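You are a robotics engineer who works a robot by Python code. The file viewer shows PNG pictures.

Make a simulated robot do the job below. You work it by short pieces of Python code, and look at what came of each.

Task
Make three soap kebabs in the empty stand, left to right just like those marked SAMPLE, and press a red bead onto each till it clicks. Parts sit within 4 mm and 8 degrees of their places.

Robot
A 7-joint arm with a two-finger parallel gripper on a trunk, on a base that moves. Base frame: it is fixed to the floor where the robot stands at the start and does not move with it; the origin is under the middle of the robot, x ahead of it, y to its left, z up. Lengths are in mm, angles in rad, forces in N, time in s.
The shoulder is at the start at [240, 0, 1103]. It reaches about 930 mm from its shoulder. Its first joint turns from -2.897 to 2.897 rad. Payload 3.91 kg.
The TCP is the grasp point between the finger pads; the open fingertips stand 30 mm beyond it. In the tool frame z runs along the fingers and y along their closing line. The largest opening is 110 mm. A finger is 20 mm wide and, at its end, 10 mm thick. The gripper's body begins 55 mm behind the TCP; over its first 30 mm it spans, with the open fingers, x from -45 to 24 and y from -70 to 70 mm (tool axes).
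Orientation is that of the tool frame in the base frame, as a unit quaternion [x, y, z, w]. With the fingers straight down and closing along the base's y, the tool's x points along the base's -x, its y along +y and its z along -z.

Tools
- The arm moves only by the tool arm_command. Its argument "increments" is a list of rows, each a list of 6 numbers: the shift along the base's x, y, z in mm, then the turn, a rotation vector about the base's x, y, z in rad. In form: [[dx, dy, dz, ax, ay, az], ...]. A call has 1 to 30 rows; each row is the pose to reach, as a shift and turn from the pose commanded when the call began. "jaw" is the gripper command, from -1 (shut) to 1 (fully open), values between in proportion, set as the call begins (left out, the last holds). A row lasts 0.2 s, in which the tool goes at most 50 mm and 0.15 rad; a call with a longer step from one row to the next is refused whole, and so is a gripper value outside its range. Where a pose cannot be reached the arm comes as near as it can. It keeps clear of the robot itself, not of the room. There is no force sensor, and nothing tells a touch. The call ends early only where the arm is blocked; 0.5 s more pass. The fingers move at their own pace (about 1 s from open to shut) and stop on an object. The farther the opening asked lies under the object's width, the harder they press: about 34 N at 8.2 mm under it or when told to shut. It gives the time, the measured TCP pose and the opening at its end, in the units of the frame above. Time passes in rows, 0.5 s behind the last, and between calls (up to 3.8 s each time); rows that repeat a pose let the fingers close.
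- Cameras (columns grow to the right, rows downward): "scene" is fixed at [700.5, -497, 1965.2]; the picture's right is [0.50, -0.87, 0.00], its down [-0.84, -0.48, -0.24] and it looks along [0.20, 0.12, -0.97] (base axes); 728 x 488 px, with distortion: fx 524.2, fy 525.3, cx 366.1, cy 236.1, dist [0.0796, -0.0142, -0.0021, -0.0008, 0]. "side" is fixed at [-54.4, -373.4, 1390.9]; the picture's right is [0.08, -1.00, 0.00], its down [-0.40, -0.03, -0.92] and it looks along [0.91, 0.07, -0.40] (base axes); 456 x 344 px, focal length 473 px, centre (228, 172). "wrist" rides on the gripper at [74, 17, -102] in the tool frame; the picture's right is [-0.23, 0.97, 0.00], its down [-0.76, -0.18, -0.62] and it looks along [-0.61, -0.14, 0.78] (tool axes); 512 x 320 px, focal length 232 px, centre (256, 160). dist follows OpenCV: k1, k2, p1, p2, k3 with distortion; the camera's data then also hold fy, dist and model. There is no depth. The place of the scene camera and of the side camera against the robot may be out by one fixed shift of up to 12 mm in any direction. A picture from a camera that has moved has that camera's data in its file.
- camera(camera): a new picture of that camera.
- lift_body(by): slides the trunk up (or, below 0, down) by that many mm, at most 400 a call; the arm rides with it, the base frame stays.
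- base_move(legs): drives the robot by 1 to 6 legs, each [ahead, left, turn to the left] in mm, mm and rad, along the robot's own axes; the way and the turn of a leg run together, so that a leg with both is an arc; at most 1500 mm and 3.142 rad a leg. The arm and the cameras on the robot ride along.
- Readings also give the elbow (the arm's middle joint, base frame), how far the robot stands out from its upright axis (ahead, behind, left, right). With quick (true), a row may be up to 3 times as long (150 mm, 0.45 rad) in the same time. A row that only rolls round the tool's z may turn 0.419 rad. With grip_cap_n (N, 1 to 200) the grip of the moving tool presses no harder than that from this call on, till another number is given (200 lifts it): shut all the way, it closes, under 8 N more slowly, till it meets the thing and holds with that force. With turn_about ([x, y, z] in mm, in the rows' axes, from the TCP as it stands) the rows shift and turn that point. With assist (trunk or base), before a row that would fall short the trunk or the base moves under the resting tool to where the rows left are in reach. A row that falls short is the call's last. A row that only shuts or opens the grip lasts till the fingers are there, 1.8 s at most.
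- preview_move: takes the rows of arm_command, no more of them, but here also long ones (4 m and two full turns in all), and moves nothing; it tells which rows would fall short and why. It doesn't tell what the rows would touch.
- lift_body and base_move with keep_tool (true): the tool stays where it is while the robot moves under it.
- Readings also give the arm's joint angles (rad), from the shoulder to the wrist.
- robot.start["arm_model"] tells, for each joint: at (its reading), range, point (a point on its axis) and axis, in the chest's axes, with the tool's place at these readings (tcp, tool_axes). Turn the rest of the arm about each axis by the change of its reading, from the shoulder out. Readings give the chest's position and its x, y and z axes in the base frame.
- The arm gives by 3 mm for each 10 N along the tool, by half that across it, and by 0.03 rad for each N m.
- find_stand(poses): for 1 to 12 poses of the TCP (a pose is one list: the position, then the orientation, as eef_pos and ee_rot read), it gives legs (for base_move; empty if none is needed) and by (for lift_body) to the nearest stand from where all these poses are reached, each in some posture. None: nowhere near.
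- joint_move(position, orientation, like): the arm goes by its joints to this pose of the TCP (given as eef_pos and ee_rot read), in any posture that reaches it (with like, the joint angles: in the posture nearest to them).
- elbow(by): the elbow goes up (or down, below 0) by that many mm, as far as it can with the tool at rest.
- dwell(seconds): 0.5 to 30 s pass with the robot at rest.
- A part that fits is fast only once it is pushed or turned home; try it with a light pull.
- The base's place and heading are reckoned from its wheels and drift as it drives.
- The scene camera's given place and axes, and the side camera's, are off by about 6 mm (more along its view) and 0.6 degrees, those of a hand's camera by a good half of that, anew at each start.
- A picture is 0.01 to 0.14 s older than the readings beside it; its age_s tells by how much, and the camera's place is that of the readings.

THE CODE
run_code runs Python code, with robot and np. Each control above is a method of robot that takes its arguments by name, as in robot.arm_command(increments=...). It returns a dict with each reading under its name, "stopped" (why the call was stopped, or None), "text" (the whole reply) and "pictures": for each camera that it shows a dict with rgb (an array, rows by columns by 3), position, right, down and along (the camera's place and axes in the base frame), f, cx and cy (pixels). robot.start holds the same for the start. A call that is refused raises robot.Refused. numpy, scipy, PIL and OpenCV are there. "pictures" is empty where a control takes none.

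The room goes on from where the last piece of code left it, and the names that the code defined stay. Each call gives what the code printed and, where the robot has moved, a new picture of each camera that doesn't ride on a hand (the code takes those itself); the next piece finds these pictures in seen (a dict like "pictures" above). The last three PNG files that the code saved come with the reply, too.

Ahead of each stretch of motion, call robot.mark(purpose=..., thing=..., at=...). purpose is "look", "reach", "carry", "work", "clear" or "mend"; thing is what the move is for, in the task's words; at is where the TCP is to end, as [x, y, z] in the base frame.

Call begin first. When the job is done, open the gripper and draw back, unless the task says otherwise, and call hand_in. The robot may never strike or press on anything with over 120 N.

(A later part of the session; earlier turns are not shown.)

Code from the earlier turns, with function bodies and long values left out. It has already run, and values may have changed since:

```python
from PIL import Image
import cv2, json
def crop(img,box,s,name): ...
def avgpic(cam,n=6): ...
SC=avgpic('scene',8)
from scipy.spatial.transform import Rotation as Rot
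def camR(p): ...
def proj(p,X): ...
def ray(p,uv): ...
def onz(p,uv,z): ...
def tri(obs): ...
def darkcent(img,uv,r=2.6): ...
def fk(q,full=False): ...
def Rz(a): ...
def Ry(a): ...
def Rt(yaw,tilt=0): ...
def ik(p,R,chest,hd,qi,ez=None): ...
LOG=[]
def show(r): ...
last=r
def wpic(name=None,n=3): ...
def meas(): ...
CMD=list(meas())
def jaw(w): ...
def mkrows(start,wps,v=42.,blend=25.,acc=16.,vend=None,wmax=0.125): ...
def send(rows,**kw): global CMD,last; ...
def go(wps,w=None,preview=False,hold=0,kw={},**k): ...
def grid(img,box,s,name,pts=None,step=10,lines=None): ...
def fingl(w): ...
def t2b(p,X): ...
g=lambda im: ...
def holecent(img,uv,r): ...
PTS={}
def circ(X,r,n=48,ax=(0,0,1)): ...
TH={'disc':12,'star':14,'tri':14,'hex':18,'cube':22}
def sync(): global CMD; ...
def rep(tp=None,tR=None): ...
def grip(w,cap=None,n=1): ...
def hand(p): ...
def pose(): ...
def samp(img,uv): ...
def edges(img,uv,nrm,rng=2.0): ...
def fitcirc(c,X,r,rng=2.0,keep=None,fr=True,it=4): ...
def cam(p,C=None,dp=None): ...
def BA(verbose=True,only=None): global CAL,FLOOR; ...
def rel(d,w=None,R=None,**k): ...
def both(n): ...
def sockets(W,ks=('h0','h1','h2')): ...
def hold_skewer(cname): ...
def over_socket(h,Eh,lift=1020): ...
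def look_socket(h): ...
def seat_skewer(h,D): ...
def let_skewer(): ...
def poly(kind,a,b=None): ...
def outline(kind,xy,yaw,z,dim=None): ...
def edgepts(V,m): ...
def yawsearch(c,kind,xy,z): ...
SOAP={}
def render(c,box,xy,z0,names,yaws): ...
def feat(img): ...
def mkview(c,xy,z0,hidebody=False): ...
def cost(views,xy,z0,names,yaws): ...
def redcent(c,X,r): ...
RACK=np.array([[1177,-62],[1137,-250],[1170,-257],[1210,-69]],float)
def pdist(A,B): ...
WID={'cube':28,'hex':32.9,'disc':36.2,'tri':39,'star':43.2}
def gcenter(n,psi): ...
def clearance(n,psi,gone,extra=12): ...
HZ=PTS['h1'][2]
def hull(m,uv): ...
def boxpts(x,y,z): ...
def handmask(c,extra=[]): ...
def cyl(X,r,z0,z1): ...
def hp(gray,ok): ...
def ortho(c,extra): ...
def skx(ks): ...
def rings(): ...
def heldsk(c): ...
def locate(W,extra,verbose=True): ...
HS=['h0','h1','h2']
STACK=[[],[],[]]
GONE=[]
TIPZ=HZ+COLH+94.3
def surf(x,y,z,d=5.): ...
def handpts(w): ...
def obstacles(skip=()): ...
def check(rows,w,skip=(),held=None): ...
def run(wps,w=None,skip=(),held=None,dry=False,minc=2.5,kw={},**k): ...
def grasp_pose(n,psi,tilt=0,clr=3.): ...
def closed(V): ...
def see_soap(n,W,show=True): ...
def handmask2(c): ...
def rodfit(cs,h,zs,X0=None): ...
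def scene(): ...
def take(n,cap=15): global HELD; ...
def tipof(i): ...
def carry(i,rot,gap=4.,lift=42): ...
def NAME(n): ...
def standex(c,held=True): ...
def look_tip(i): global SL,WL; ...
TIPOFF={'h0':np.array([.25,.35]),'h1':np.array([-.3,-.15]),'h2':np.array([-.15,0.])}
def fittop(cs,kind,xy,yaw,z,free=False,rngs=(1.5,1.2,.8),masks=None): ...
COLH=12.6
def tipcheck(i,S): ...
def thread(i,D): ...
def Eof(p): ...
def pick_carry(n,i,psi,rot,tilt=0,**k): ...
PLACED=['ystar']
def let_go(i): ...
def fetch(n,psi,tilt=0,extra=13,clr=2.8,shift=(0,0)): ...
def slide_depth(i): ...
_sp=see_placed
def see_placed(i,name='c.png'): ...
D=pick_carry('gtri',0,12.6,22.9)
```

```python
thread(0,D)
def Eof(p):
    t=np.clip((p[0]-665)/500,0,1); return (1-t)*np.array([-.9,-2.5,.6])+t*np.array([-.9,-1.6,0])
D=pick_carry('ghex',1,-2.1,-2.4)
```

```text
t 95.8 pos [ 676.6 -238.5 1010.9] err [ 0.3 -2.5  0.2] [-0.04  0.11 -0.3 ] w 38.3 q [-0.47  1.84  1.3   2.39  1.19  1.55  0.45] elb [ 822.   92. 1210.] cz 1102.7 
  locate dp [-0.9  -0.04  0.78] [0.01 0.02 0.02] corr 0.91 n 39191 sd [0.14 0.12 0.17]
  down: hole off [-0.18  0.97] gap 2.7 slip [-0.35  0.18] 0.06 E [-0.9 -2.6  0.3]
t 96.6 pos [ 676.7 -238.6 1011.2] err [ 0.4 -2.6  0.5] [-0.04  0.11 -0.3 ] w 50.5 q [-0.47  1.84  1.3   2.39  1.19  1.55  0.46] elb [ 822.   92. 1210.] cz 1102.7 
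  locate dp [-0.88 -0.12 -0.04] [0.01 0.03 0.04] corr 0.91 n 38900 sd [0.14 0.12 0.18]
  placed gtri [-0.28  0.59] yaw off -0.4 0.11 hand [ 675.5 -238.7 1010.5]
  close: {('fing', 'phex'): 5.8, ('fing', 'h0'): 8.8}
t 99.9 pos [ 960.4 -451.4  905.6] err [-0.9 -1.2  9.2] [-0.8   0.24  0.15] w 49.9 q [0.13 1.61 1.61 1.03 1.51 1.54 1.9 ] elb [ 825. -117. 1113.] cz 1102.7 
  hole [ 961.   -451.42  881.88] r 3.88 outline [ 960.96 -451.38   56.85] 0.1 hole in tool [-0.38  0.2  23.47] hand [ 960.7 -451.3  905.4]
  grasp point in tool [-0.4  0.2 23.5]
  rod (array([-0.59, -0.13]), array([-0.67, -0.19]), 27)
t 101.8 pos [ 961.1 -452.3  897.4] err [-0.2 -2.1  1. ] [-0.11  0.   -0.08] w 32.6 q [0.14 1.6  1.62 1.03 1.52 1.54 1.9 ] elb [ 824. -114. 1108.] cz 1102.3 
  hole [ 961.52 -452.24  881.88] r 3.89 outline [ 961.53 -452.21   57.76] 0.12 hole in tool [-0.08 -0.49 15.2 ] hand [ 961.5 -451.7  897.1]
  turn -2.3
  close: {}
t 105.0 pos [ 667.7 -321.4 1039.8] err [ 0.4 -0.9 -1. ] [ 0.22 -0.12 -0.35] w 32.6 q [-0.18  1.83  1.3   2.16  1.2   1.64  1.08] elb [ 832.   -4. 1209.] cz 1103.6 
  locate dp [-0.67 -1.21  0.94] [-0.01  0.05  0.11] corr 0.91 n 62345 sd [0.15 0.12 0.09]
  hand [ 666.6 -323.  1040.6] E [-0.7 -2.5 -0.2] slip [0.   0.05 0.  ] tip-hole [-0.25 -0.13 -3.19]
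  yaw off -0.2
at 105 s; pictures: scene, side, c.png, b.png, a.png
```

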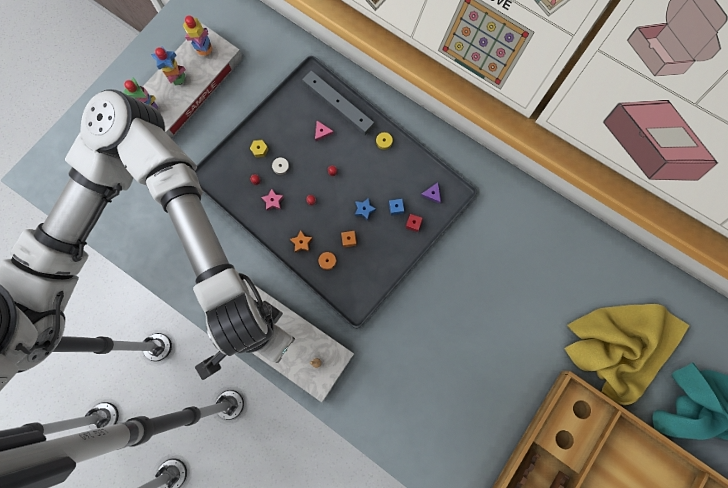

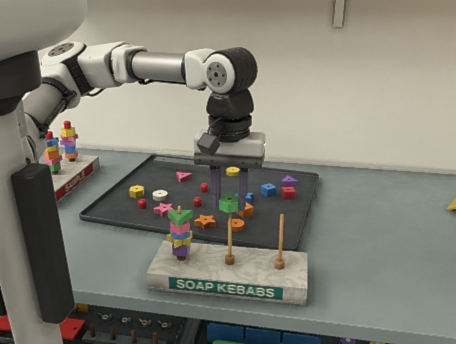

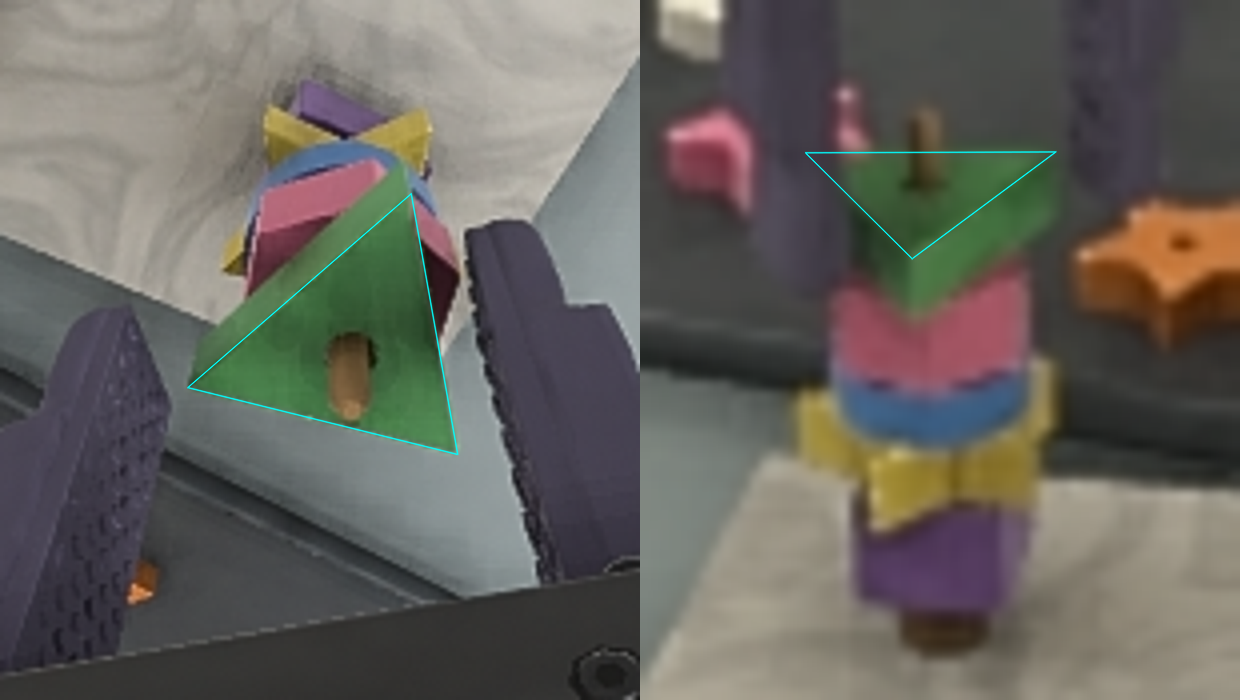

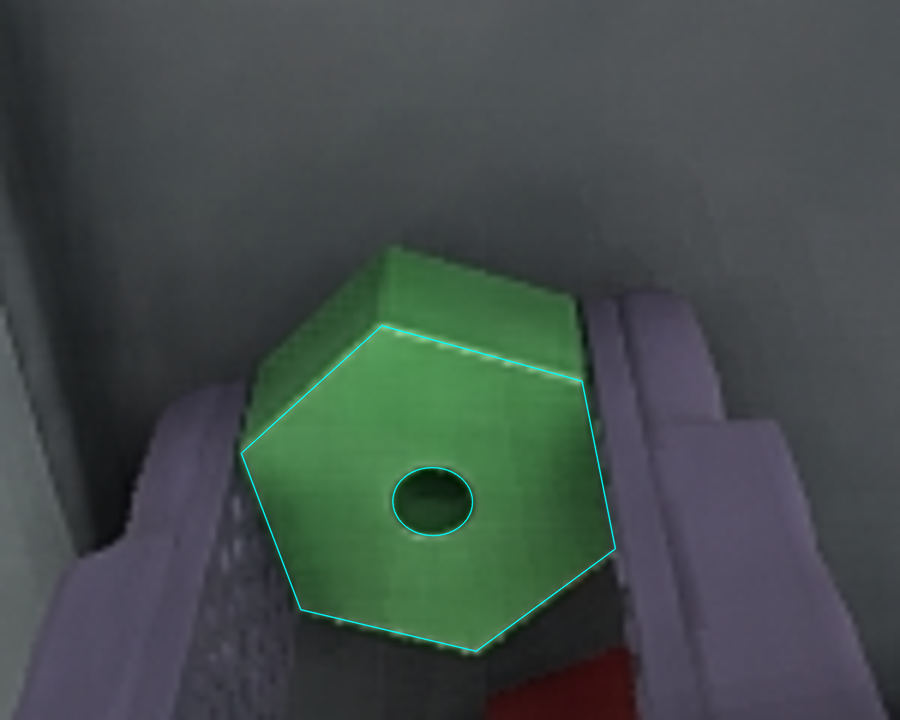

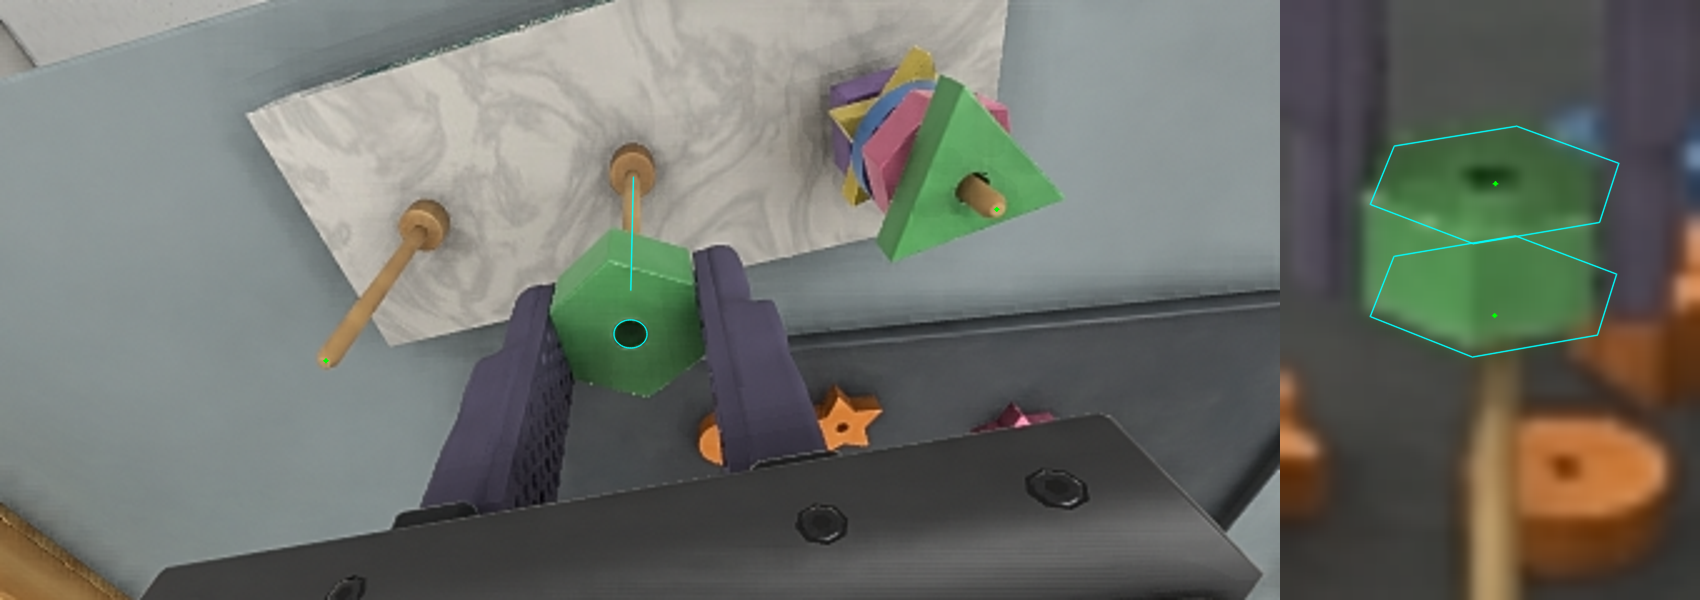

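```python
SCn=scene(); cn=cam(SCn)
for k in SOAP:
    if k in GONE: continue
    x,e=fittop([cn],k[1:],SOAP[k]['xy'],SOAP[k]['yaw'],PTS[k][2]); print(k,(x[:2]-SOAP[k]['xy']).round(2),round(x[2]-SOAP[k]['yaw'],1),end=' | ')
TRAY=np.array([[863,33],[1243,-46],[1139,-526],[761,-446]],float)
def rimd(P):
    e=np.roll(TRAY,-1,0)-TRAY; t=np.clip(((P[:,None]-TRAY)*e).sum(2)/(e*e).sum(1),0,1); return np.linalg.norm(P[:,None]-TRAY-t[...,None]*e,axis=2).min(1)
print('\nghex to rim line',rimd(SOAP['ghex']['xy'][None]),{k:rimd(SOAP[k]['xy'][None]).round(0)[0] for k in SOAP if k not in GONE})
_check=check
def check(rows,w,skip=(),held=None):
    res=_check(rows,w,skip,held); F,B=handpts(w); m=99;mr=99
    for r_ in rows:
        p=CMD[0]+r_[:3]; p=p+Eof(p); X=F@(Rot.from_rotvec(r_[3:]).as_matrix()@CMD[1]).T+p
        m=min(m,np.hypot(np.clip(rimd(X[:,:2])-5,0,None),np.clip(X[:,2]-878,0,None)).min())
        if np.hypot(*(p[:2]-[1170,-160]))<190 and p[2]<940:
            Q=RACK.astype(np.float32); dd=np.array([max(0,-cv2.pointPolygonTest(Q,(float(a),float(b)),True)) for a,b in X[:,:2]]); mr=min(mr,np.hypot(dd,np.clip(X[:,2]-885.5,0,None)).min())
    res['rim']=m;res['rack']=mr; print('  rim',round(m,1),'rack',round(mr,1)); return res
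d=np.abs(SCn['rgb']*SC['rgb'][200:300,420:560].mean()/SCn['rgb'][200:300,420:560].mean()-SC['rgb']).mean(2)
grid(np.repeat(np.clip(d*6,0,255)[...,None],3,2),(100,0,500,420),2.4,'a.png',step=0)
```

```text
bcube [-0.06  0.38] -0.2 | bstar [0.04 0.16] -0.1 | ocube [0.24 0.42] 0.1 | odisc [-0.09  0.25] 1.1 | ostar [0.3 0.2] 0.1 | pstar [0.1  0.08] 0.2 | ptri [ 0.22 -0.08] 0.1 | rcube [ 0.17 -0.1 ] -1.0 | vtri [0.1  0.03] -0.1 | wdisc [0.2  0.12] -0.5 | ydisc [ 0.01 -0.09] -0.8 | yhex [-0.08  0.08] 0.1 | 
ghex to rim line [35.28627346] {'bcube': np.float64(107.0), 'bstar': np.float64(157.0), 'ocube': np.float64(125.0), 'odisc': np.float64(61.0), 'ostar': np.float64(53.0), 'pstar': np.float64(79.0), 'ptri': np.float64(119.0), 'rcube': np.float64(56.0), 'vtri': np.float64(63.0), 'wdisc': np.float64(130.0), 'ydisc': np.float64(42.0), 'yhex': np.float64(67.0)}
at 105 s; pictures: a.png
```

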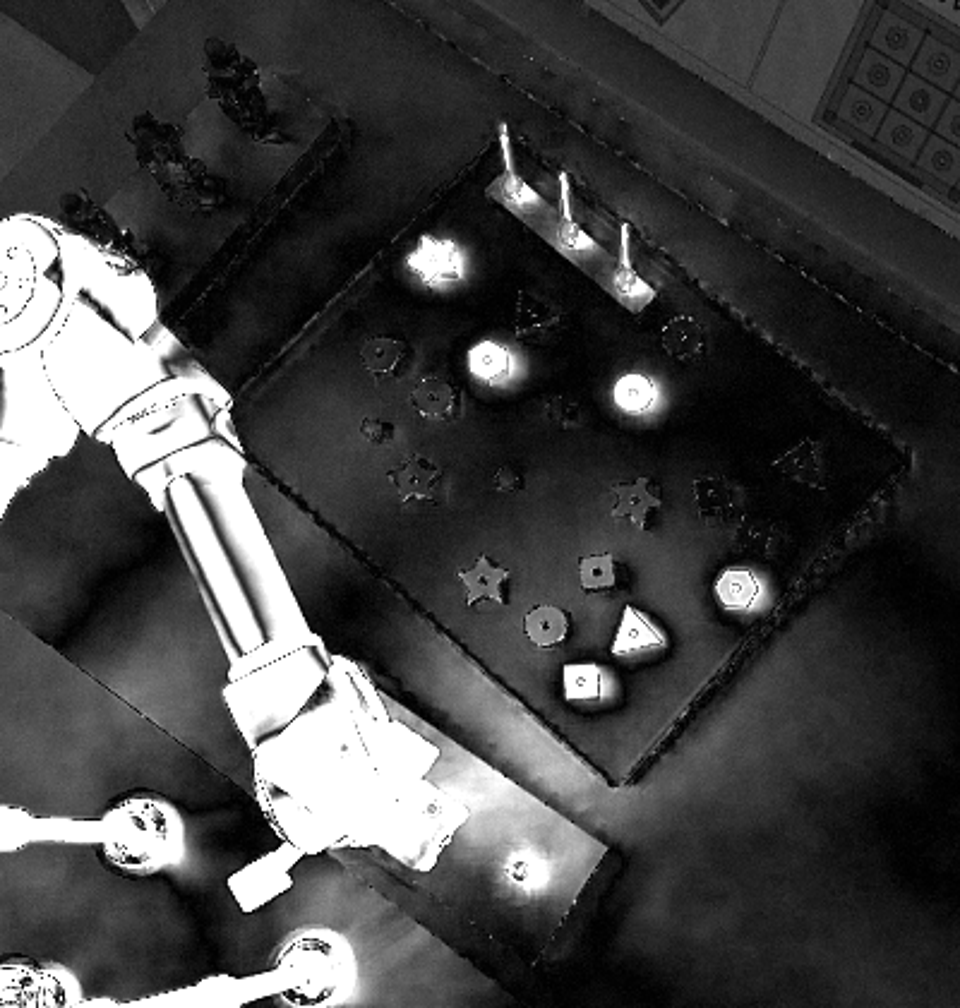

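```python
def pick_carry(n,i,psi,rot,tilt=0,**k):
    off,S=fetch(n,psi,tilt,**k); r_=tipcheck(i,S)
    assert abs(last['eef_pos'][2]-CMD[0][2])<3.2, 'hand is held up'
    assert abs(off[1])<3.5 and abs(off[0])<6
    TIPOFF[HS[i]]=np.clip(r_[1],-1.5,1.5)*.8
    Image.fromarray(take(n)).save('b.png'); assert abs(last['width']-WID[n[1:]])<3
    return carry(i,rot)
thread(1,D+[.1,-.15,0])
D=pick_carry('ptri',1,25.3,-65.8)
```

```text
t 107.3 pos [ 666.4 -322.2  954.6] err [-1.5 -2.   0.2] [ 0.11 -0.12 -0.23] w 32.6 q [-0.18  1.74  1.49  2.23  1.39  1.53  1.05] elb [ 839.   -2. 1168.] cz 1103.6 
  locate dp [ 0.25 -0.52 -0.04] [0.03 0.01 0.07] corr 0.85 n 53112 sd [0.07 0.06 0.08]
  down: hole off [ 0.26 -0.05] gap 11.9 slip [ 0.34 -0.14] 0.15 E [-0.7 -2.7  0.2]
t 108.1 pos [ 666.4 -322.3  954.6] err [-1.5 -2.1  0.2] [ 0.11 -0.12 -0.23] w 44.5 q [-0.18  1.74  1.49  2.23  1.39  1.53  1.05] elb [ 839.   -2. 1168.] cz 1103.6 
  locate dp [-0.09 -0.28 -0.07] [0.01 0.01 0.08] corr 0.83 n 48651 sd [0.08 0.07 0.09]
  placed ghex [1.37 0.46] yaw off -2.0 0.3 hand [ 666.8 -322.8  954.6]
  close: {('body', 'h1'): 5.8}
  rim 74.3 rack 18.3
t 112.3 pos [1099.8 -165.7  895.3] err [-0.6 -0.6 -1.3] [-0.2  -0.16 -0.23] w 52.3 q [-0.43  1.58  1.59  1.18  1.56  1.55  1.84] elb [ 834.   86. 1106.] cz 1103.6 
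  hole [1096.52 -161.09  877.88] r 3.86 outline [1096.34 -161.09   55.08] 0.09 hole in tool [ 1.15  5.29 17.8 ] hand [1099.8 -165.4  895.7]
  grasp point in tool [ 1.1 -1.2 17.8]
  rod (array([0.23, 0.37]), array([0.32, 0.65]), 22)
t 113.8 pos [1099.8 -165.7  895.2] err [-0.6 -0.6 -1.4] [-0.2  -0.16 -0.23] w 38.5 q [-0.43  1.58  1.59  1.18  1.56  1.55  1.84] elb [ 834.   86. 1106.] cz 1103.6 
  hole [1096.16 -159.99  877.88] r 3.79 outline [1096.01 -159.94   55.1 ] 0.12 hole in tool [ 1.03  6.42 17.71] hand [1099.8 -165.3  895.6]
  turn -65.6
  close: {('fing', 'h1'): 11.9}
  rim 80.2 rack 25.4
t 117.6 pos [ 663.1 -327.  1038.9] err [-1.7 -1.2 -0.4] [-0.    0.   -0.19] w 38.5 q [-0.16  1.8   1.28  2.15  1.22  1.67  1.69] elb [ 836.  -12. 1193.] cz 1102.0 
  locate dp [ 0.16 -1.11  0.57] [-0.06  0.06  0.12] corr 0.92 n 39002 sd [0.16 0.14 0.12]
  hand [ 663.2 -328.6 1039.6] E [-1.6 -2.8  0.3] slip [-0.13 -0.05  0.  ] tip-hole [ 0.89  0.39 -3.71]
  yaw off 0.1
at 118 s; pictures: scene, side, c.png, b.png, a.png
```

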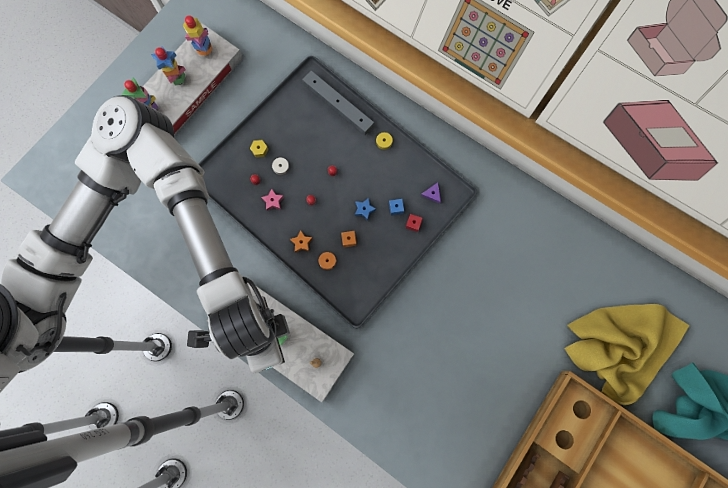

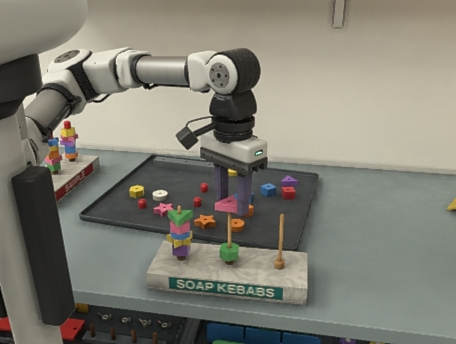

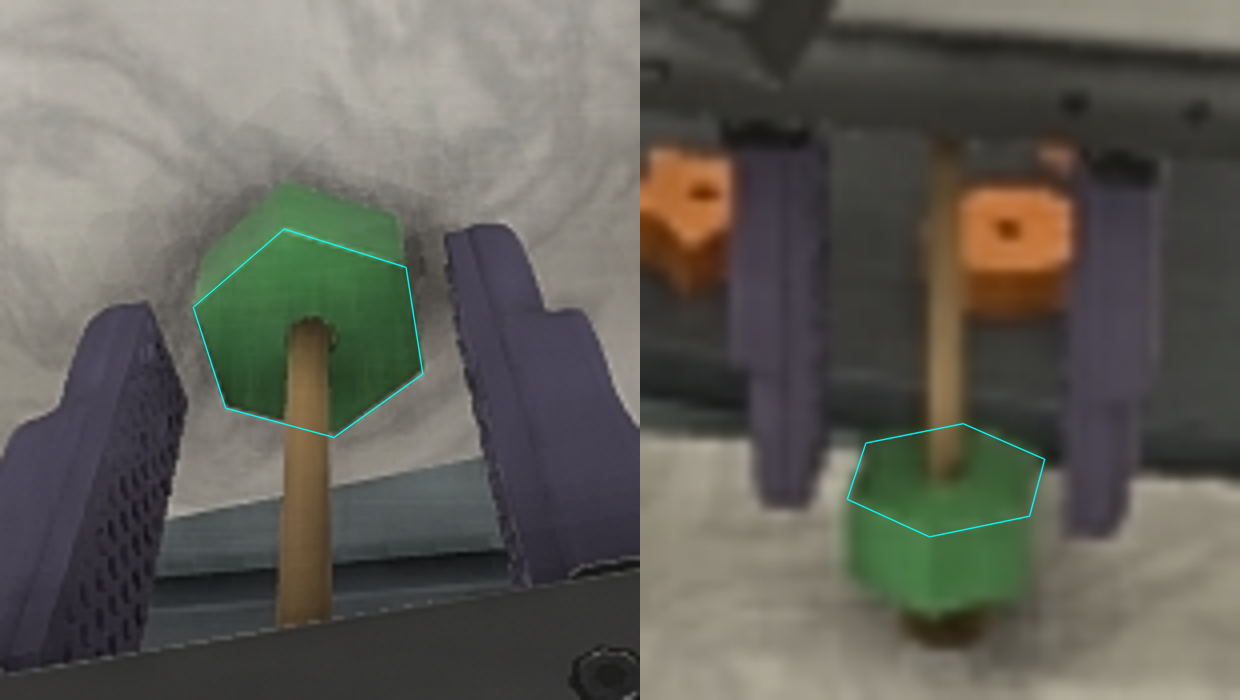

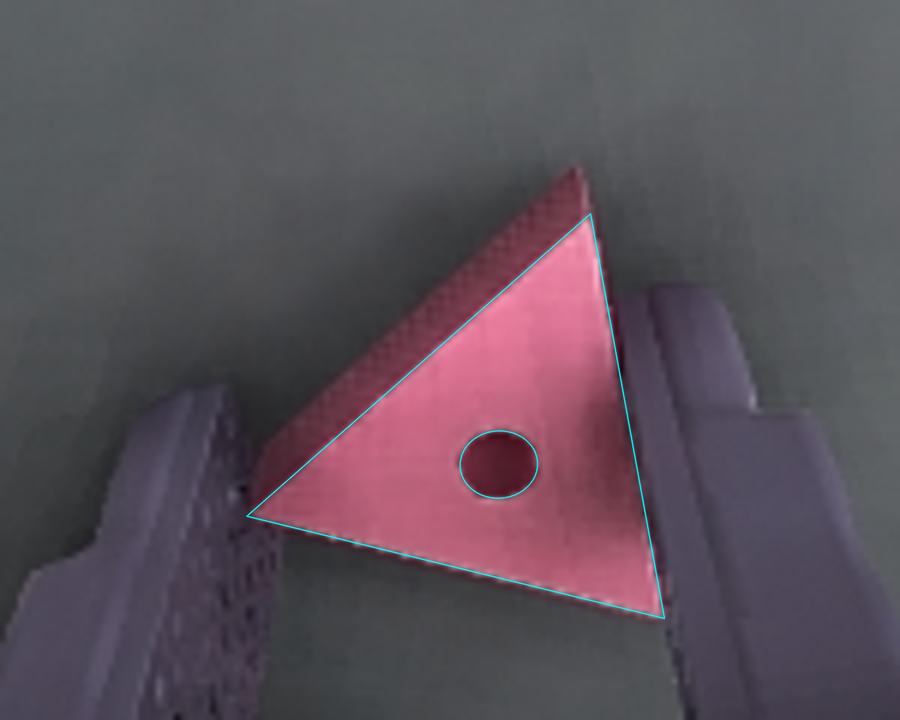

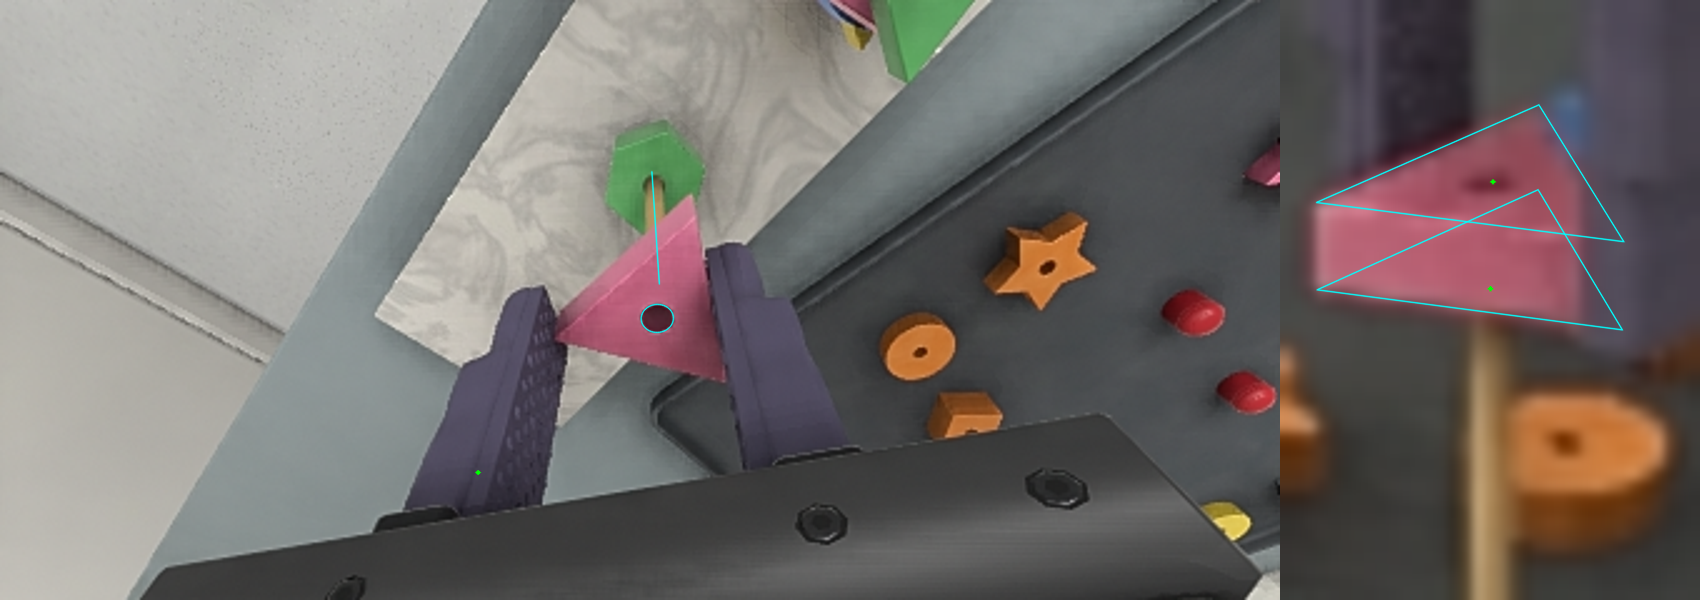

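```python
thread(1,D+[0,-.2,0])
D=pick_carry('ocube',1,-52.2,7.7)
```

```text
t 119.6 pos [ 665.4 -327.7  959.2] err [-0.9 -2.5 -1.7] [-0.    0.   -0.19] w 38.5 q [-0.16  1.71  1.46  2.21  1.39  1.57  1.67] elb [ 842.  -11. 1157.] cz 1102.0 
  locate dp [-0.36 -1.14  1.68] [-0.08  0.05  0.07] corr 0.9 n 34314 sd [0.08 0.07 0.11]
  down: hole off [1.23 0.23] gap 1.8 slip [0.76 0.56] 0.17 E [-1.4 -3.4  0.1]
t 120.4 pos [ 665.4 -327.6  959.3] err [-0.9 -2.4 -1.6] [-0.07  0.15 -0.19] w 50.5 q [-0.16  1.71  1.46  2.21  1.39  1.57  1.67] elb [ 842.  -11. 1157.] cz 1102.0 
  locate dp [-0.27 -1.24  1.13] [-0.05  0.04  0.09] corr 0.9 n 30599 sd [0.08 0.07 0.12]
  placed ptri [ 1.62 -0.2 ] yaw off -0.5 0.2 hand [ 665.  -328.5  960.6]
  close: {('fing', 'ghex'): 4.4}
  rim 78.0 rack 99
t 123.7 pos [ 911.9 -338.7  896.9] err [-0.7 -1.8  0.5] [-0.1   0.05  0.15] w 50.5 q [-0.24  1.57  1.56  1.61  1.57  1.58  2.57] elb [ 847.   17. 1099.] cz 1102.0 
  hole [ 911.47 -338.13  885.88] r 3.91 outline [ 911.5  -338.11   83.01] 0.09 hole in tool [ 1.19  0.06 11.3 ] hand [ 912.2 -339.1  897.2]
  grasp point in tool [ 1.2  0.1 11.3]
  rod (array([-0.03,  0.03]), array([-0.37,  0.55]), 4)
t 125.5 pos [ 912.  -338.7  896.7] err [-0.6 -1.8  0.3] [-0.1   0.05 -0.26] w 27.5 q [-0.24  1.57  1.57  1.61  1.57  1.57  2.57] elb [ 847.   17. 1099.] cz 1102.0 
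  hole [ 911.3  -337.71  885.88] r 3.91 outline [ 911.29 -337.69   81.94] 0.19 hole in tool [ 1.15 -0.14 10.67] hand [ 912.1 -338.5  896.6]
  turn 8.6
  close: {}
  rim 78.0 rack 99
t 128.4 pos [ 668.7 -321.4 1039.3] err [ 0.2 -0.4 -1. ] [ 0.04  0.11 -0.16] w 27.5 q [-0.17  1.79  1.28  2.15  1.22  1.68  1.76] elb [ 835.   -5. 1194.] cz 1104.4 
  locate dp [ 0.01 -1.3   1.55] [-0.11  0.05  0.12] corr 0.95 n 32668 sd [0.17 0.14 0.14]
  hand [ 668.8 -324.2 1040.8] E [ 0.3 -3.2  0.5] slip [0.09 0.06 0.  ] tip-hole [-1.22  0.63 -3.94]
  yaw off 0.2
at 128 s; pictures: scene, side, c.png, b.png, a.png
```

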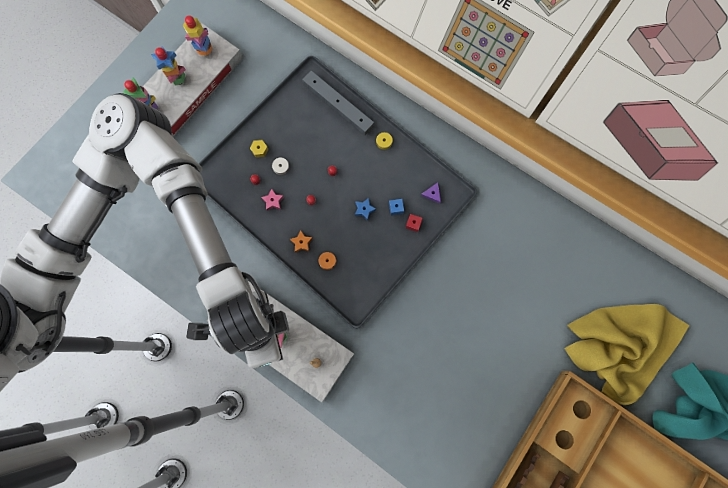

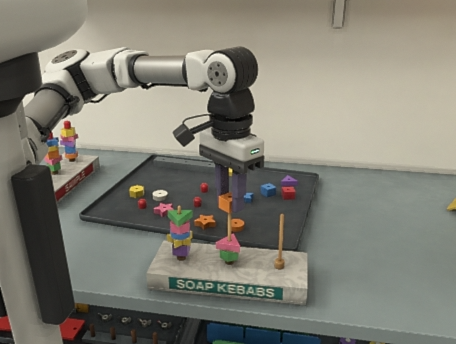

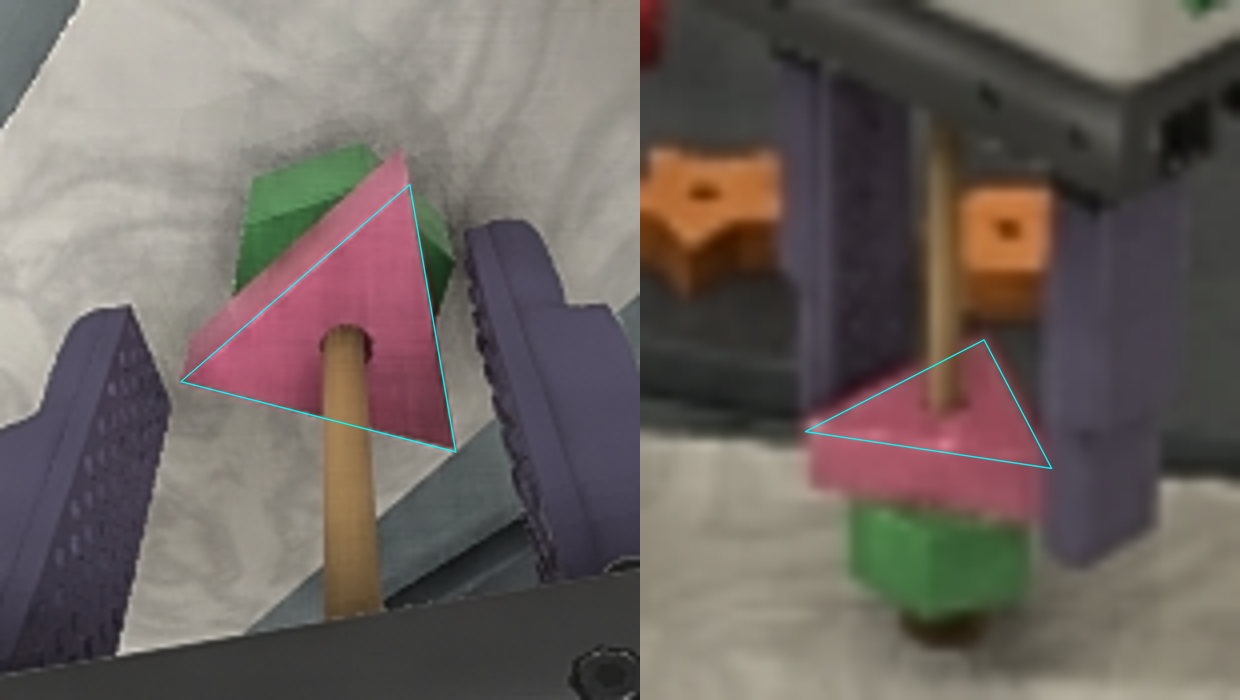

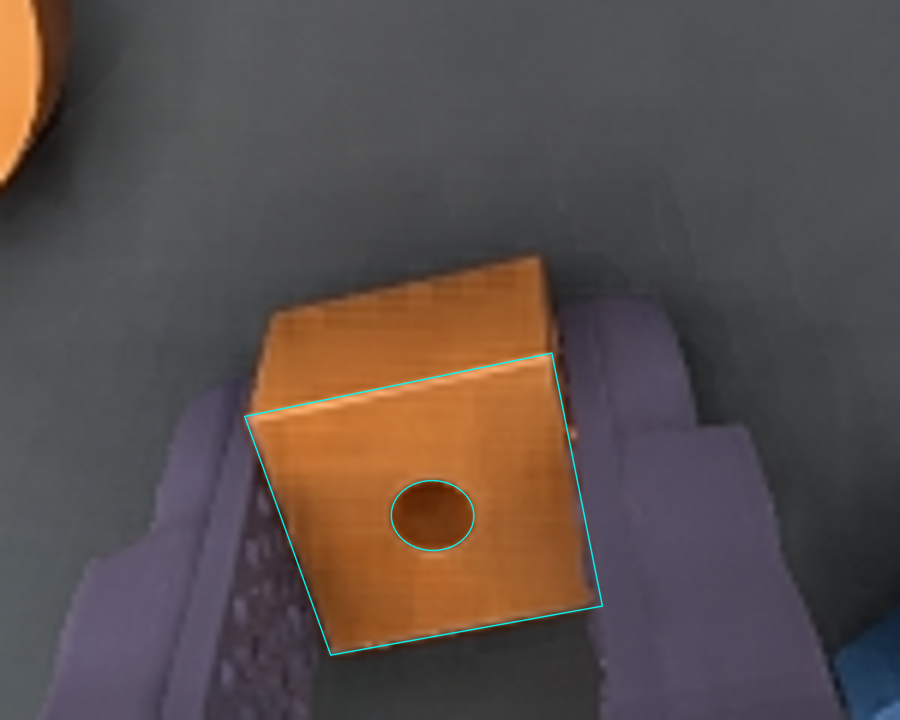

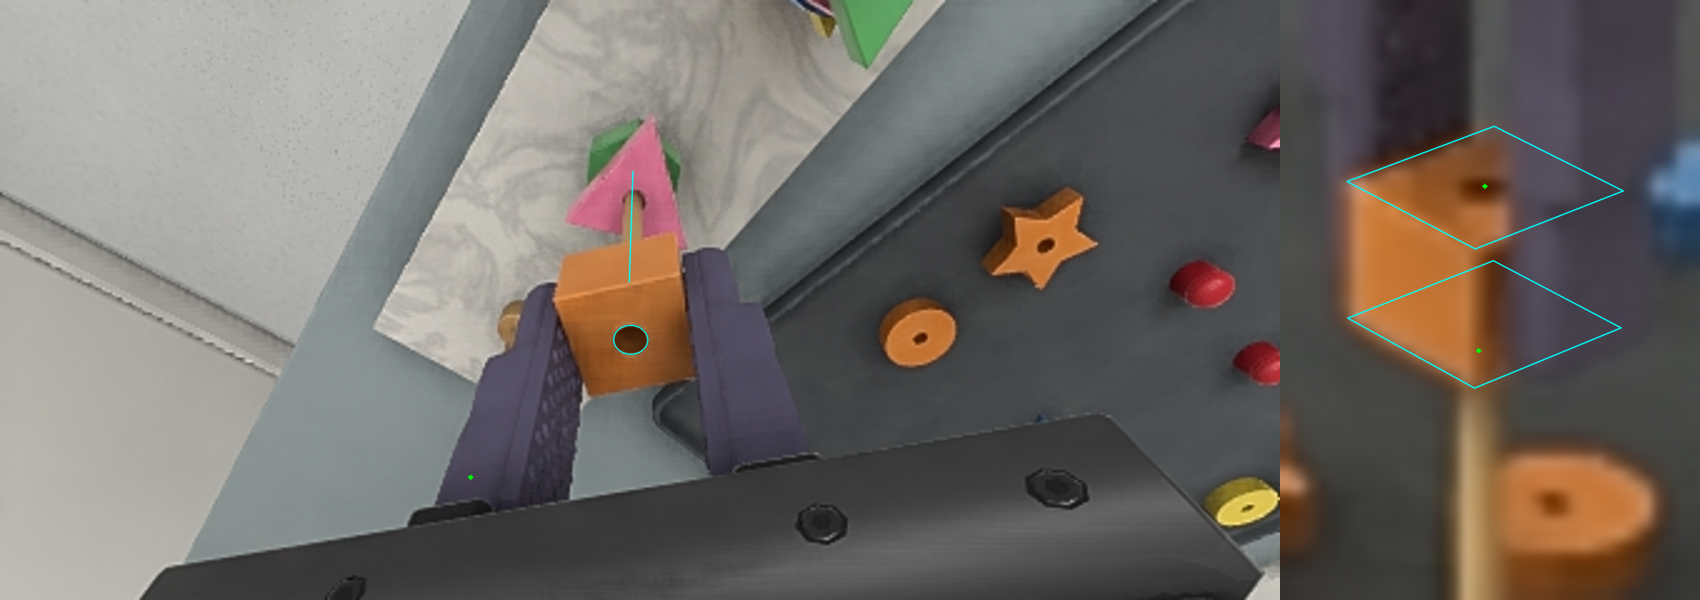

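```python
DRIFT=np.array([.1,.3])/85
thread(1,D+[.6,-.1,0])
def tipcheck(i,S):
    r_=rodfit([cam(S),cam(scene())],HS[i],np.arange(COLH+sum(TH[k[1:]] for k in STACK[i])+14,101,4)); print('  rod',r_); return r_
off,S=fetch('ydisc',-11,tilt=12,extra=9,clr=2.5,shift=(0,-1.2)); tipcheck(1,S)
```

```text
t 130.2 pos [ 668.3 -321.7  976.3] err [ 0.3 -1.4  0.7] [-0.06  0.15 -0.16] w 27.5 q [-0.18  1.72  1.42  2.22  1.36  1.6   1.74] elb [ 844.   -8. 1163.] cz 1104.4 
  locate dp [-0.94 -1.55  0.02] [-0.09  0.04  0.08] corr 0.93 n 30591 sd [0.1  0.07 0.11]
  down: hole off [-0.92  0.5 ] gap 1.4 slip [ 0.2 -0.2] 0.13 E [-0.9 -3.1 -0.1]
t 131.1 pos [ 668.4 -322.1  976.2] err [ 0.4 -1.8  0.6] [-0.06  0.15 -0.16] w 39.5 q [-0.18  1.72  1.42  2.22  1.36  1.6   1.74] elb [ 844.   -8. 1163.] cz 1104.4 
  locate dp [-0.96 -1.66  0.05] [-0.08  0.03  0.1 ] corr 0.92 n 29115 sd [0.1  0.08 0.13]
  placed ocube [ 0.26 -0.52] yaw off 0.5 0.33 hand [ 667.1 -323.7  975.5]
  close: {('fing', 'ptri'): 4.7, ('fing', 'h1'): 10.3}
  rim 25.1 rack 2.2
t 135.2 pos [1140.3 -293.6  896.6] err [-2.1 -1.9 -1.2] [ 0.11 -0.12 -0.06] w 45.6 q [-0.12  1.57  1.59  0.9   1.7   1.39  2.43] elb [ 842.  -26. 1103.] cz 1104.4 
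  hole [1146.39 -292.63  875.88] r 3.65 outline [1146.26 -292.59   12.37] 0.1 hole in tool [-1.31  1.82 21.21] hand [1140.4 -293.4  896.3]
  grasp point in tool [-1.3  1.8 21.2]
  rod (array([-0.  ,  0.04]), array([-0.04,  0.55]), 2)
at 135 s; pictures: scene, side, c.png, b.png
```

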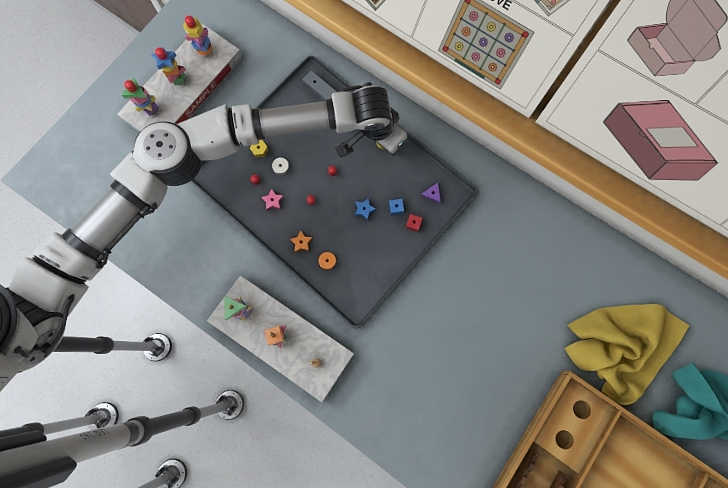

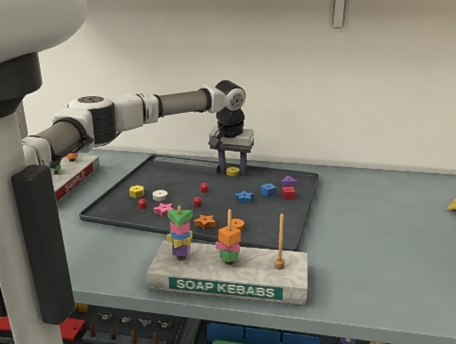

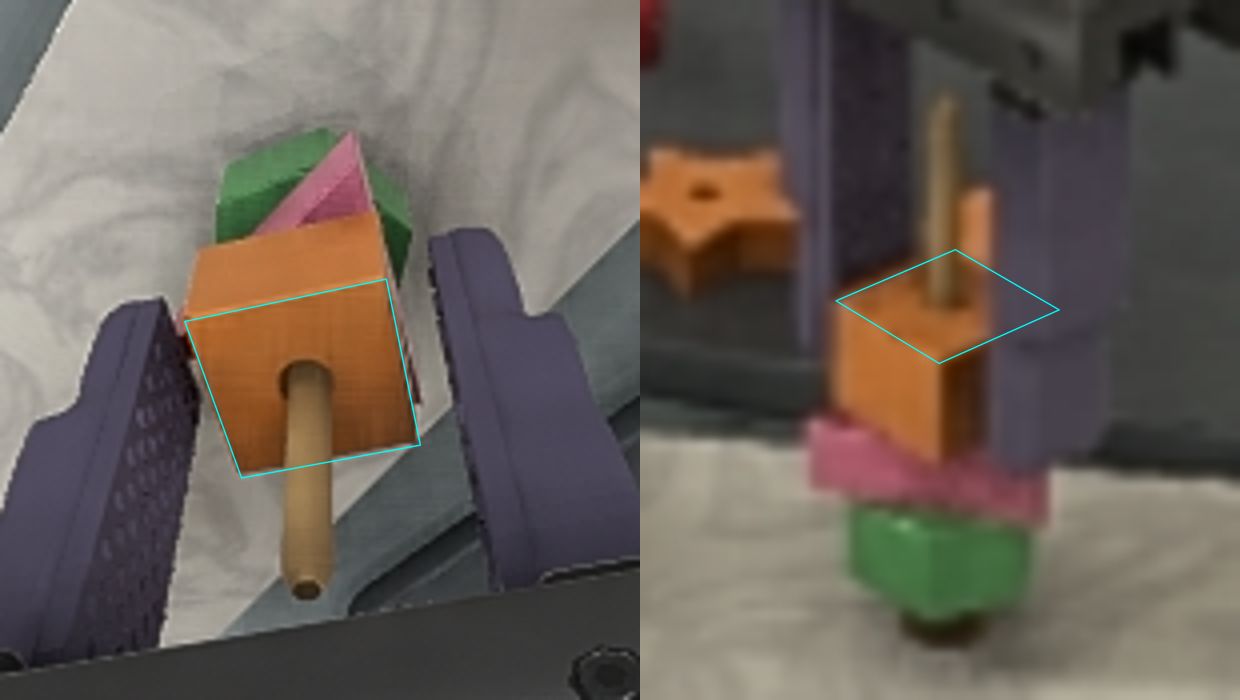

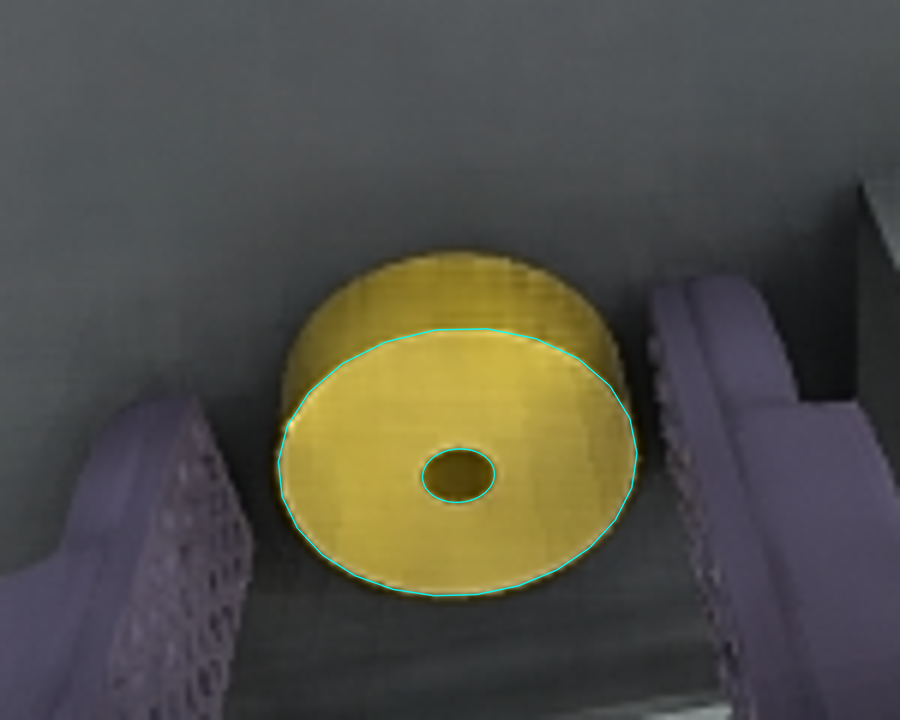

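```python
def tip_placed(i):
    W=[p for p in LOG if p['name']=='wplaced'][-1]; c=cam(W); X,rr,e=fitcirc(c,np.r_[PTS[HS[i]][:2],TIPZ],1.55,rng=2.5,fr=False,it=5)
    u=proj(c,X)[0].astype(int); print('  tip seen',(X[:2]-PTS[HS[i]][:2]).round(2),round(e,2),u)
    return X[:2]-PTS[HS[i]][:2],grid(c['rgb'],(u[0]-12,u[1]-16,u[0]+12,u[1]+8),30,None,step=0,lines=[proj(c,circ(X,1.55))])
o,im=tip_placed(1); print(onz(cam([p for p in LOG if p['name']=='wplaced'][-1]),[(252.75,187.25)],TIPZ)-PTS['h1'])
TIPOFF['h1']=onz(cam([p for p in LOG if p['name']=='wplaced'][-1]),[(252.75,187.25)],TIPZ)[0,:2]-PTS['h1'][:2]
Image.fromarray(np.hstack([take('ydisc'),im])).save('b.png')
D=carry(1,0)
```

```text
tip seen [ 0.69 -0.73] 0.1 [252 187]
[[  0.55414543  -0.45404436 107.3       ]]
t 136.4 pos [1140.2 -293.6  896.6] err [-2.2 -1.9 -1.2] [ 0.11 -0.23 -0.18] w 33.7 q [-0.12  1.57  1.59  0.9   1.7   1.39  2.43] elb [ 842.  -26. 1103.] cz 1104.4 
  hole [1146.62 -294.64  875.88] r 3.67 outline [1146.58 -294.69   10.63] 0.09 hole in tool [-1.97 -0.07 21.42] hand [1140.3 -293.4  896.4]
  turn 0
  close: {}
  rim 25.2 rack 12.3
t 140.3 pos [ 661.3 -321.5 1040.5] err [-1.  -1.6  0.4] [ 0.11 -0.23 -0.18] w 33.7 q [-0.14  1.89  1.29  2.25  1.34  1.68  1.08] elb [ 826.  -17. 1224.] cz 1104.7 
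  locate dp [-0.31 -1.19  1.75] [-0.01  0.04  0.03] corr 0.9 n 44305 sd [0.15 0.14 0.11]
  hand [ 661.5 -322.4 1042.5] E [-0.7 -2.5  2.4] slip [0.01 0.01 0.  ] tip-hole [-0.28  0.01 -5.78]
at 140 s; pictures: scene, side, b.png, a.png
```

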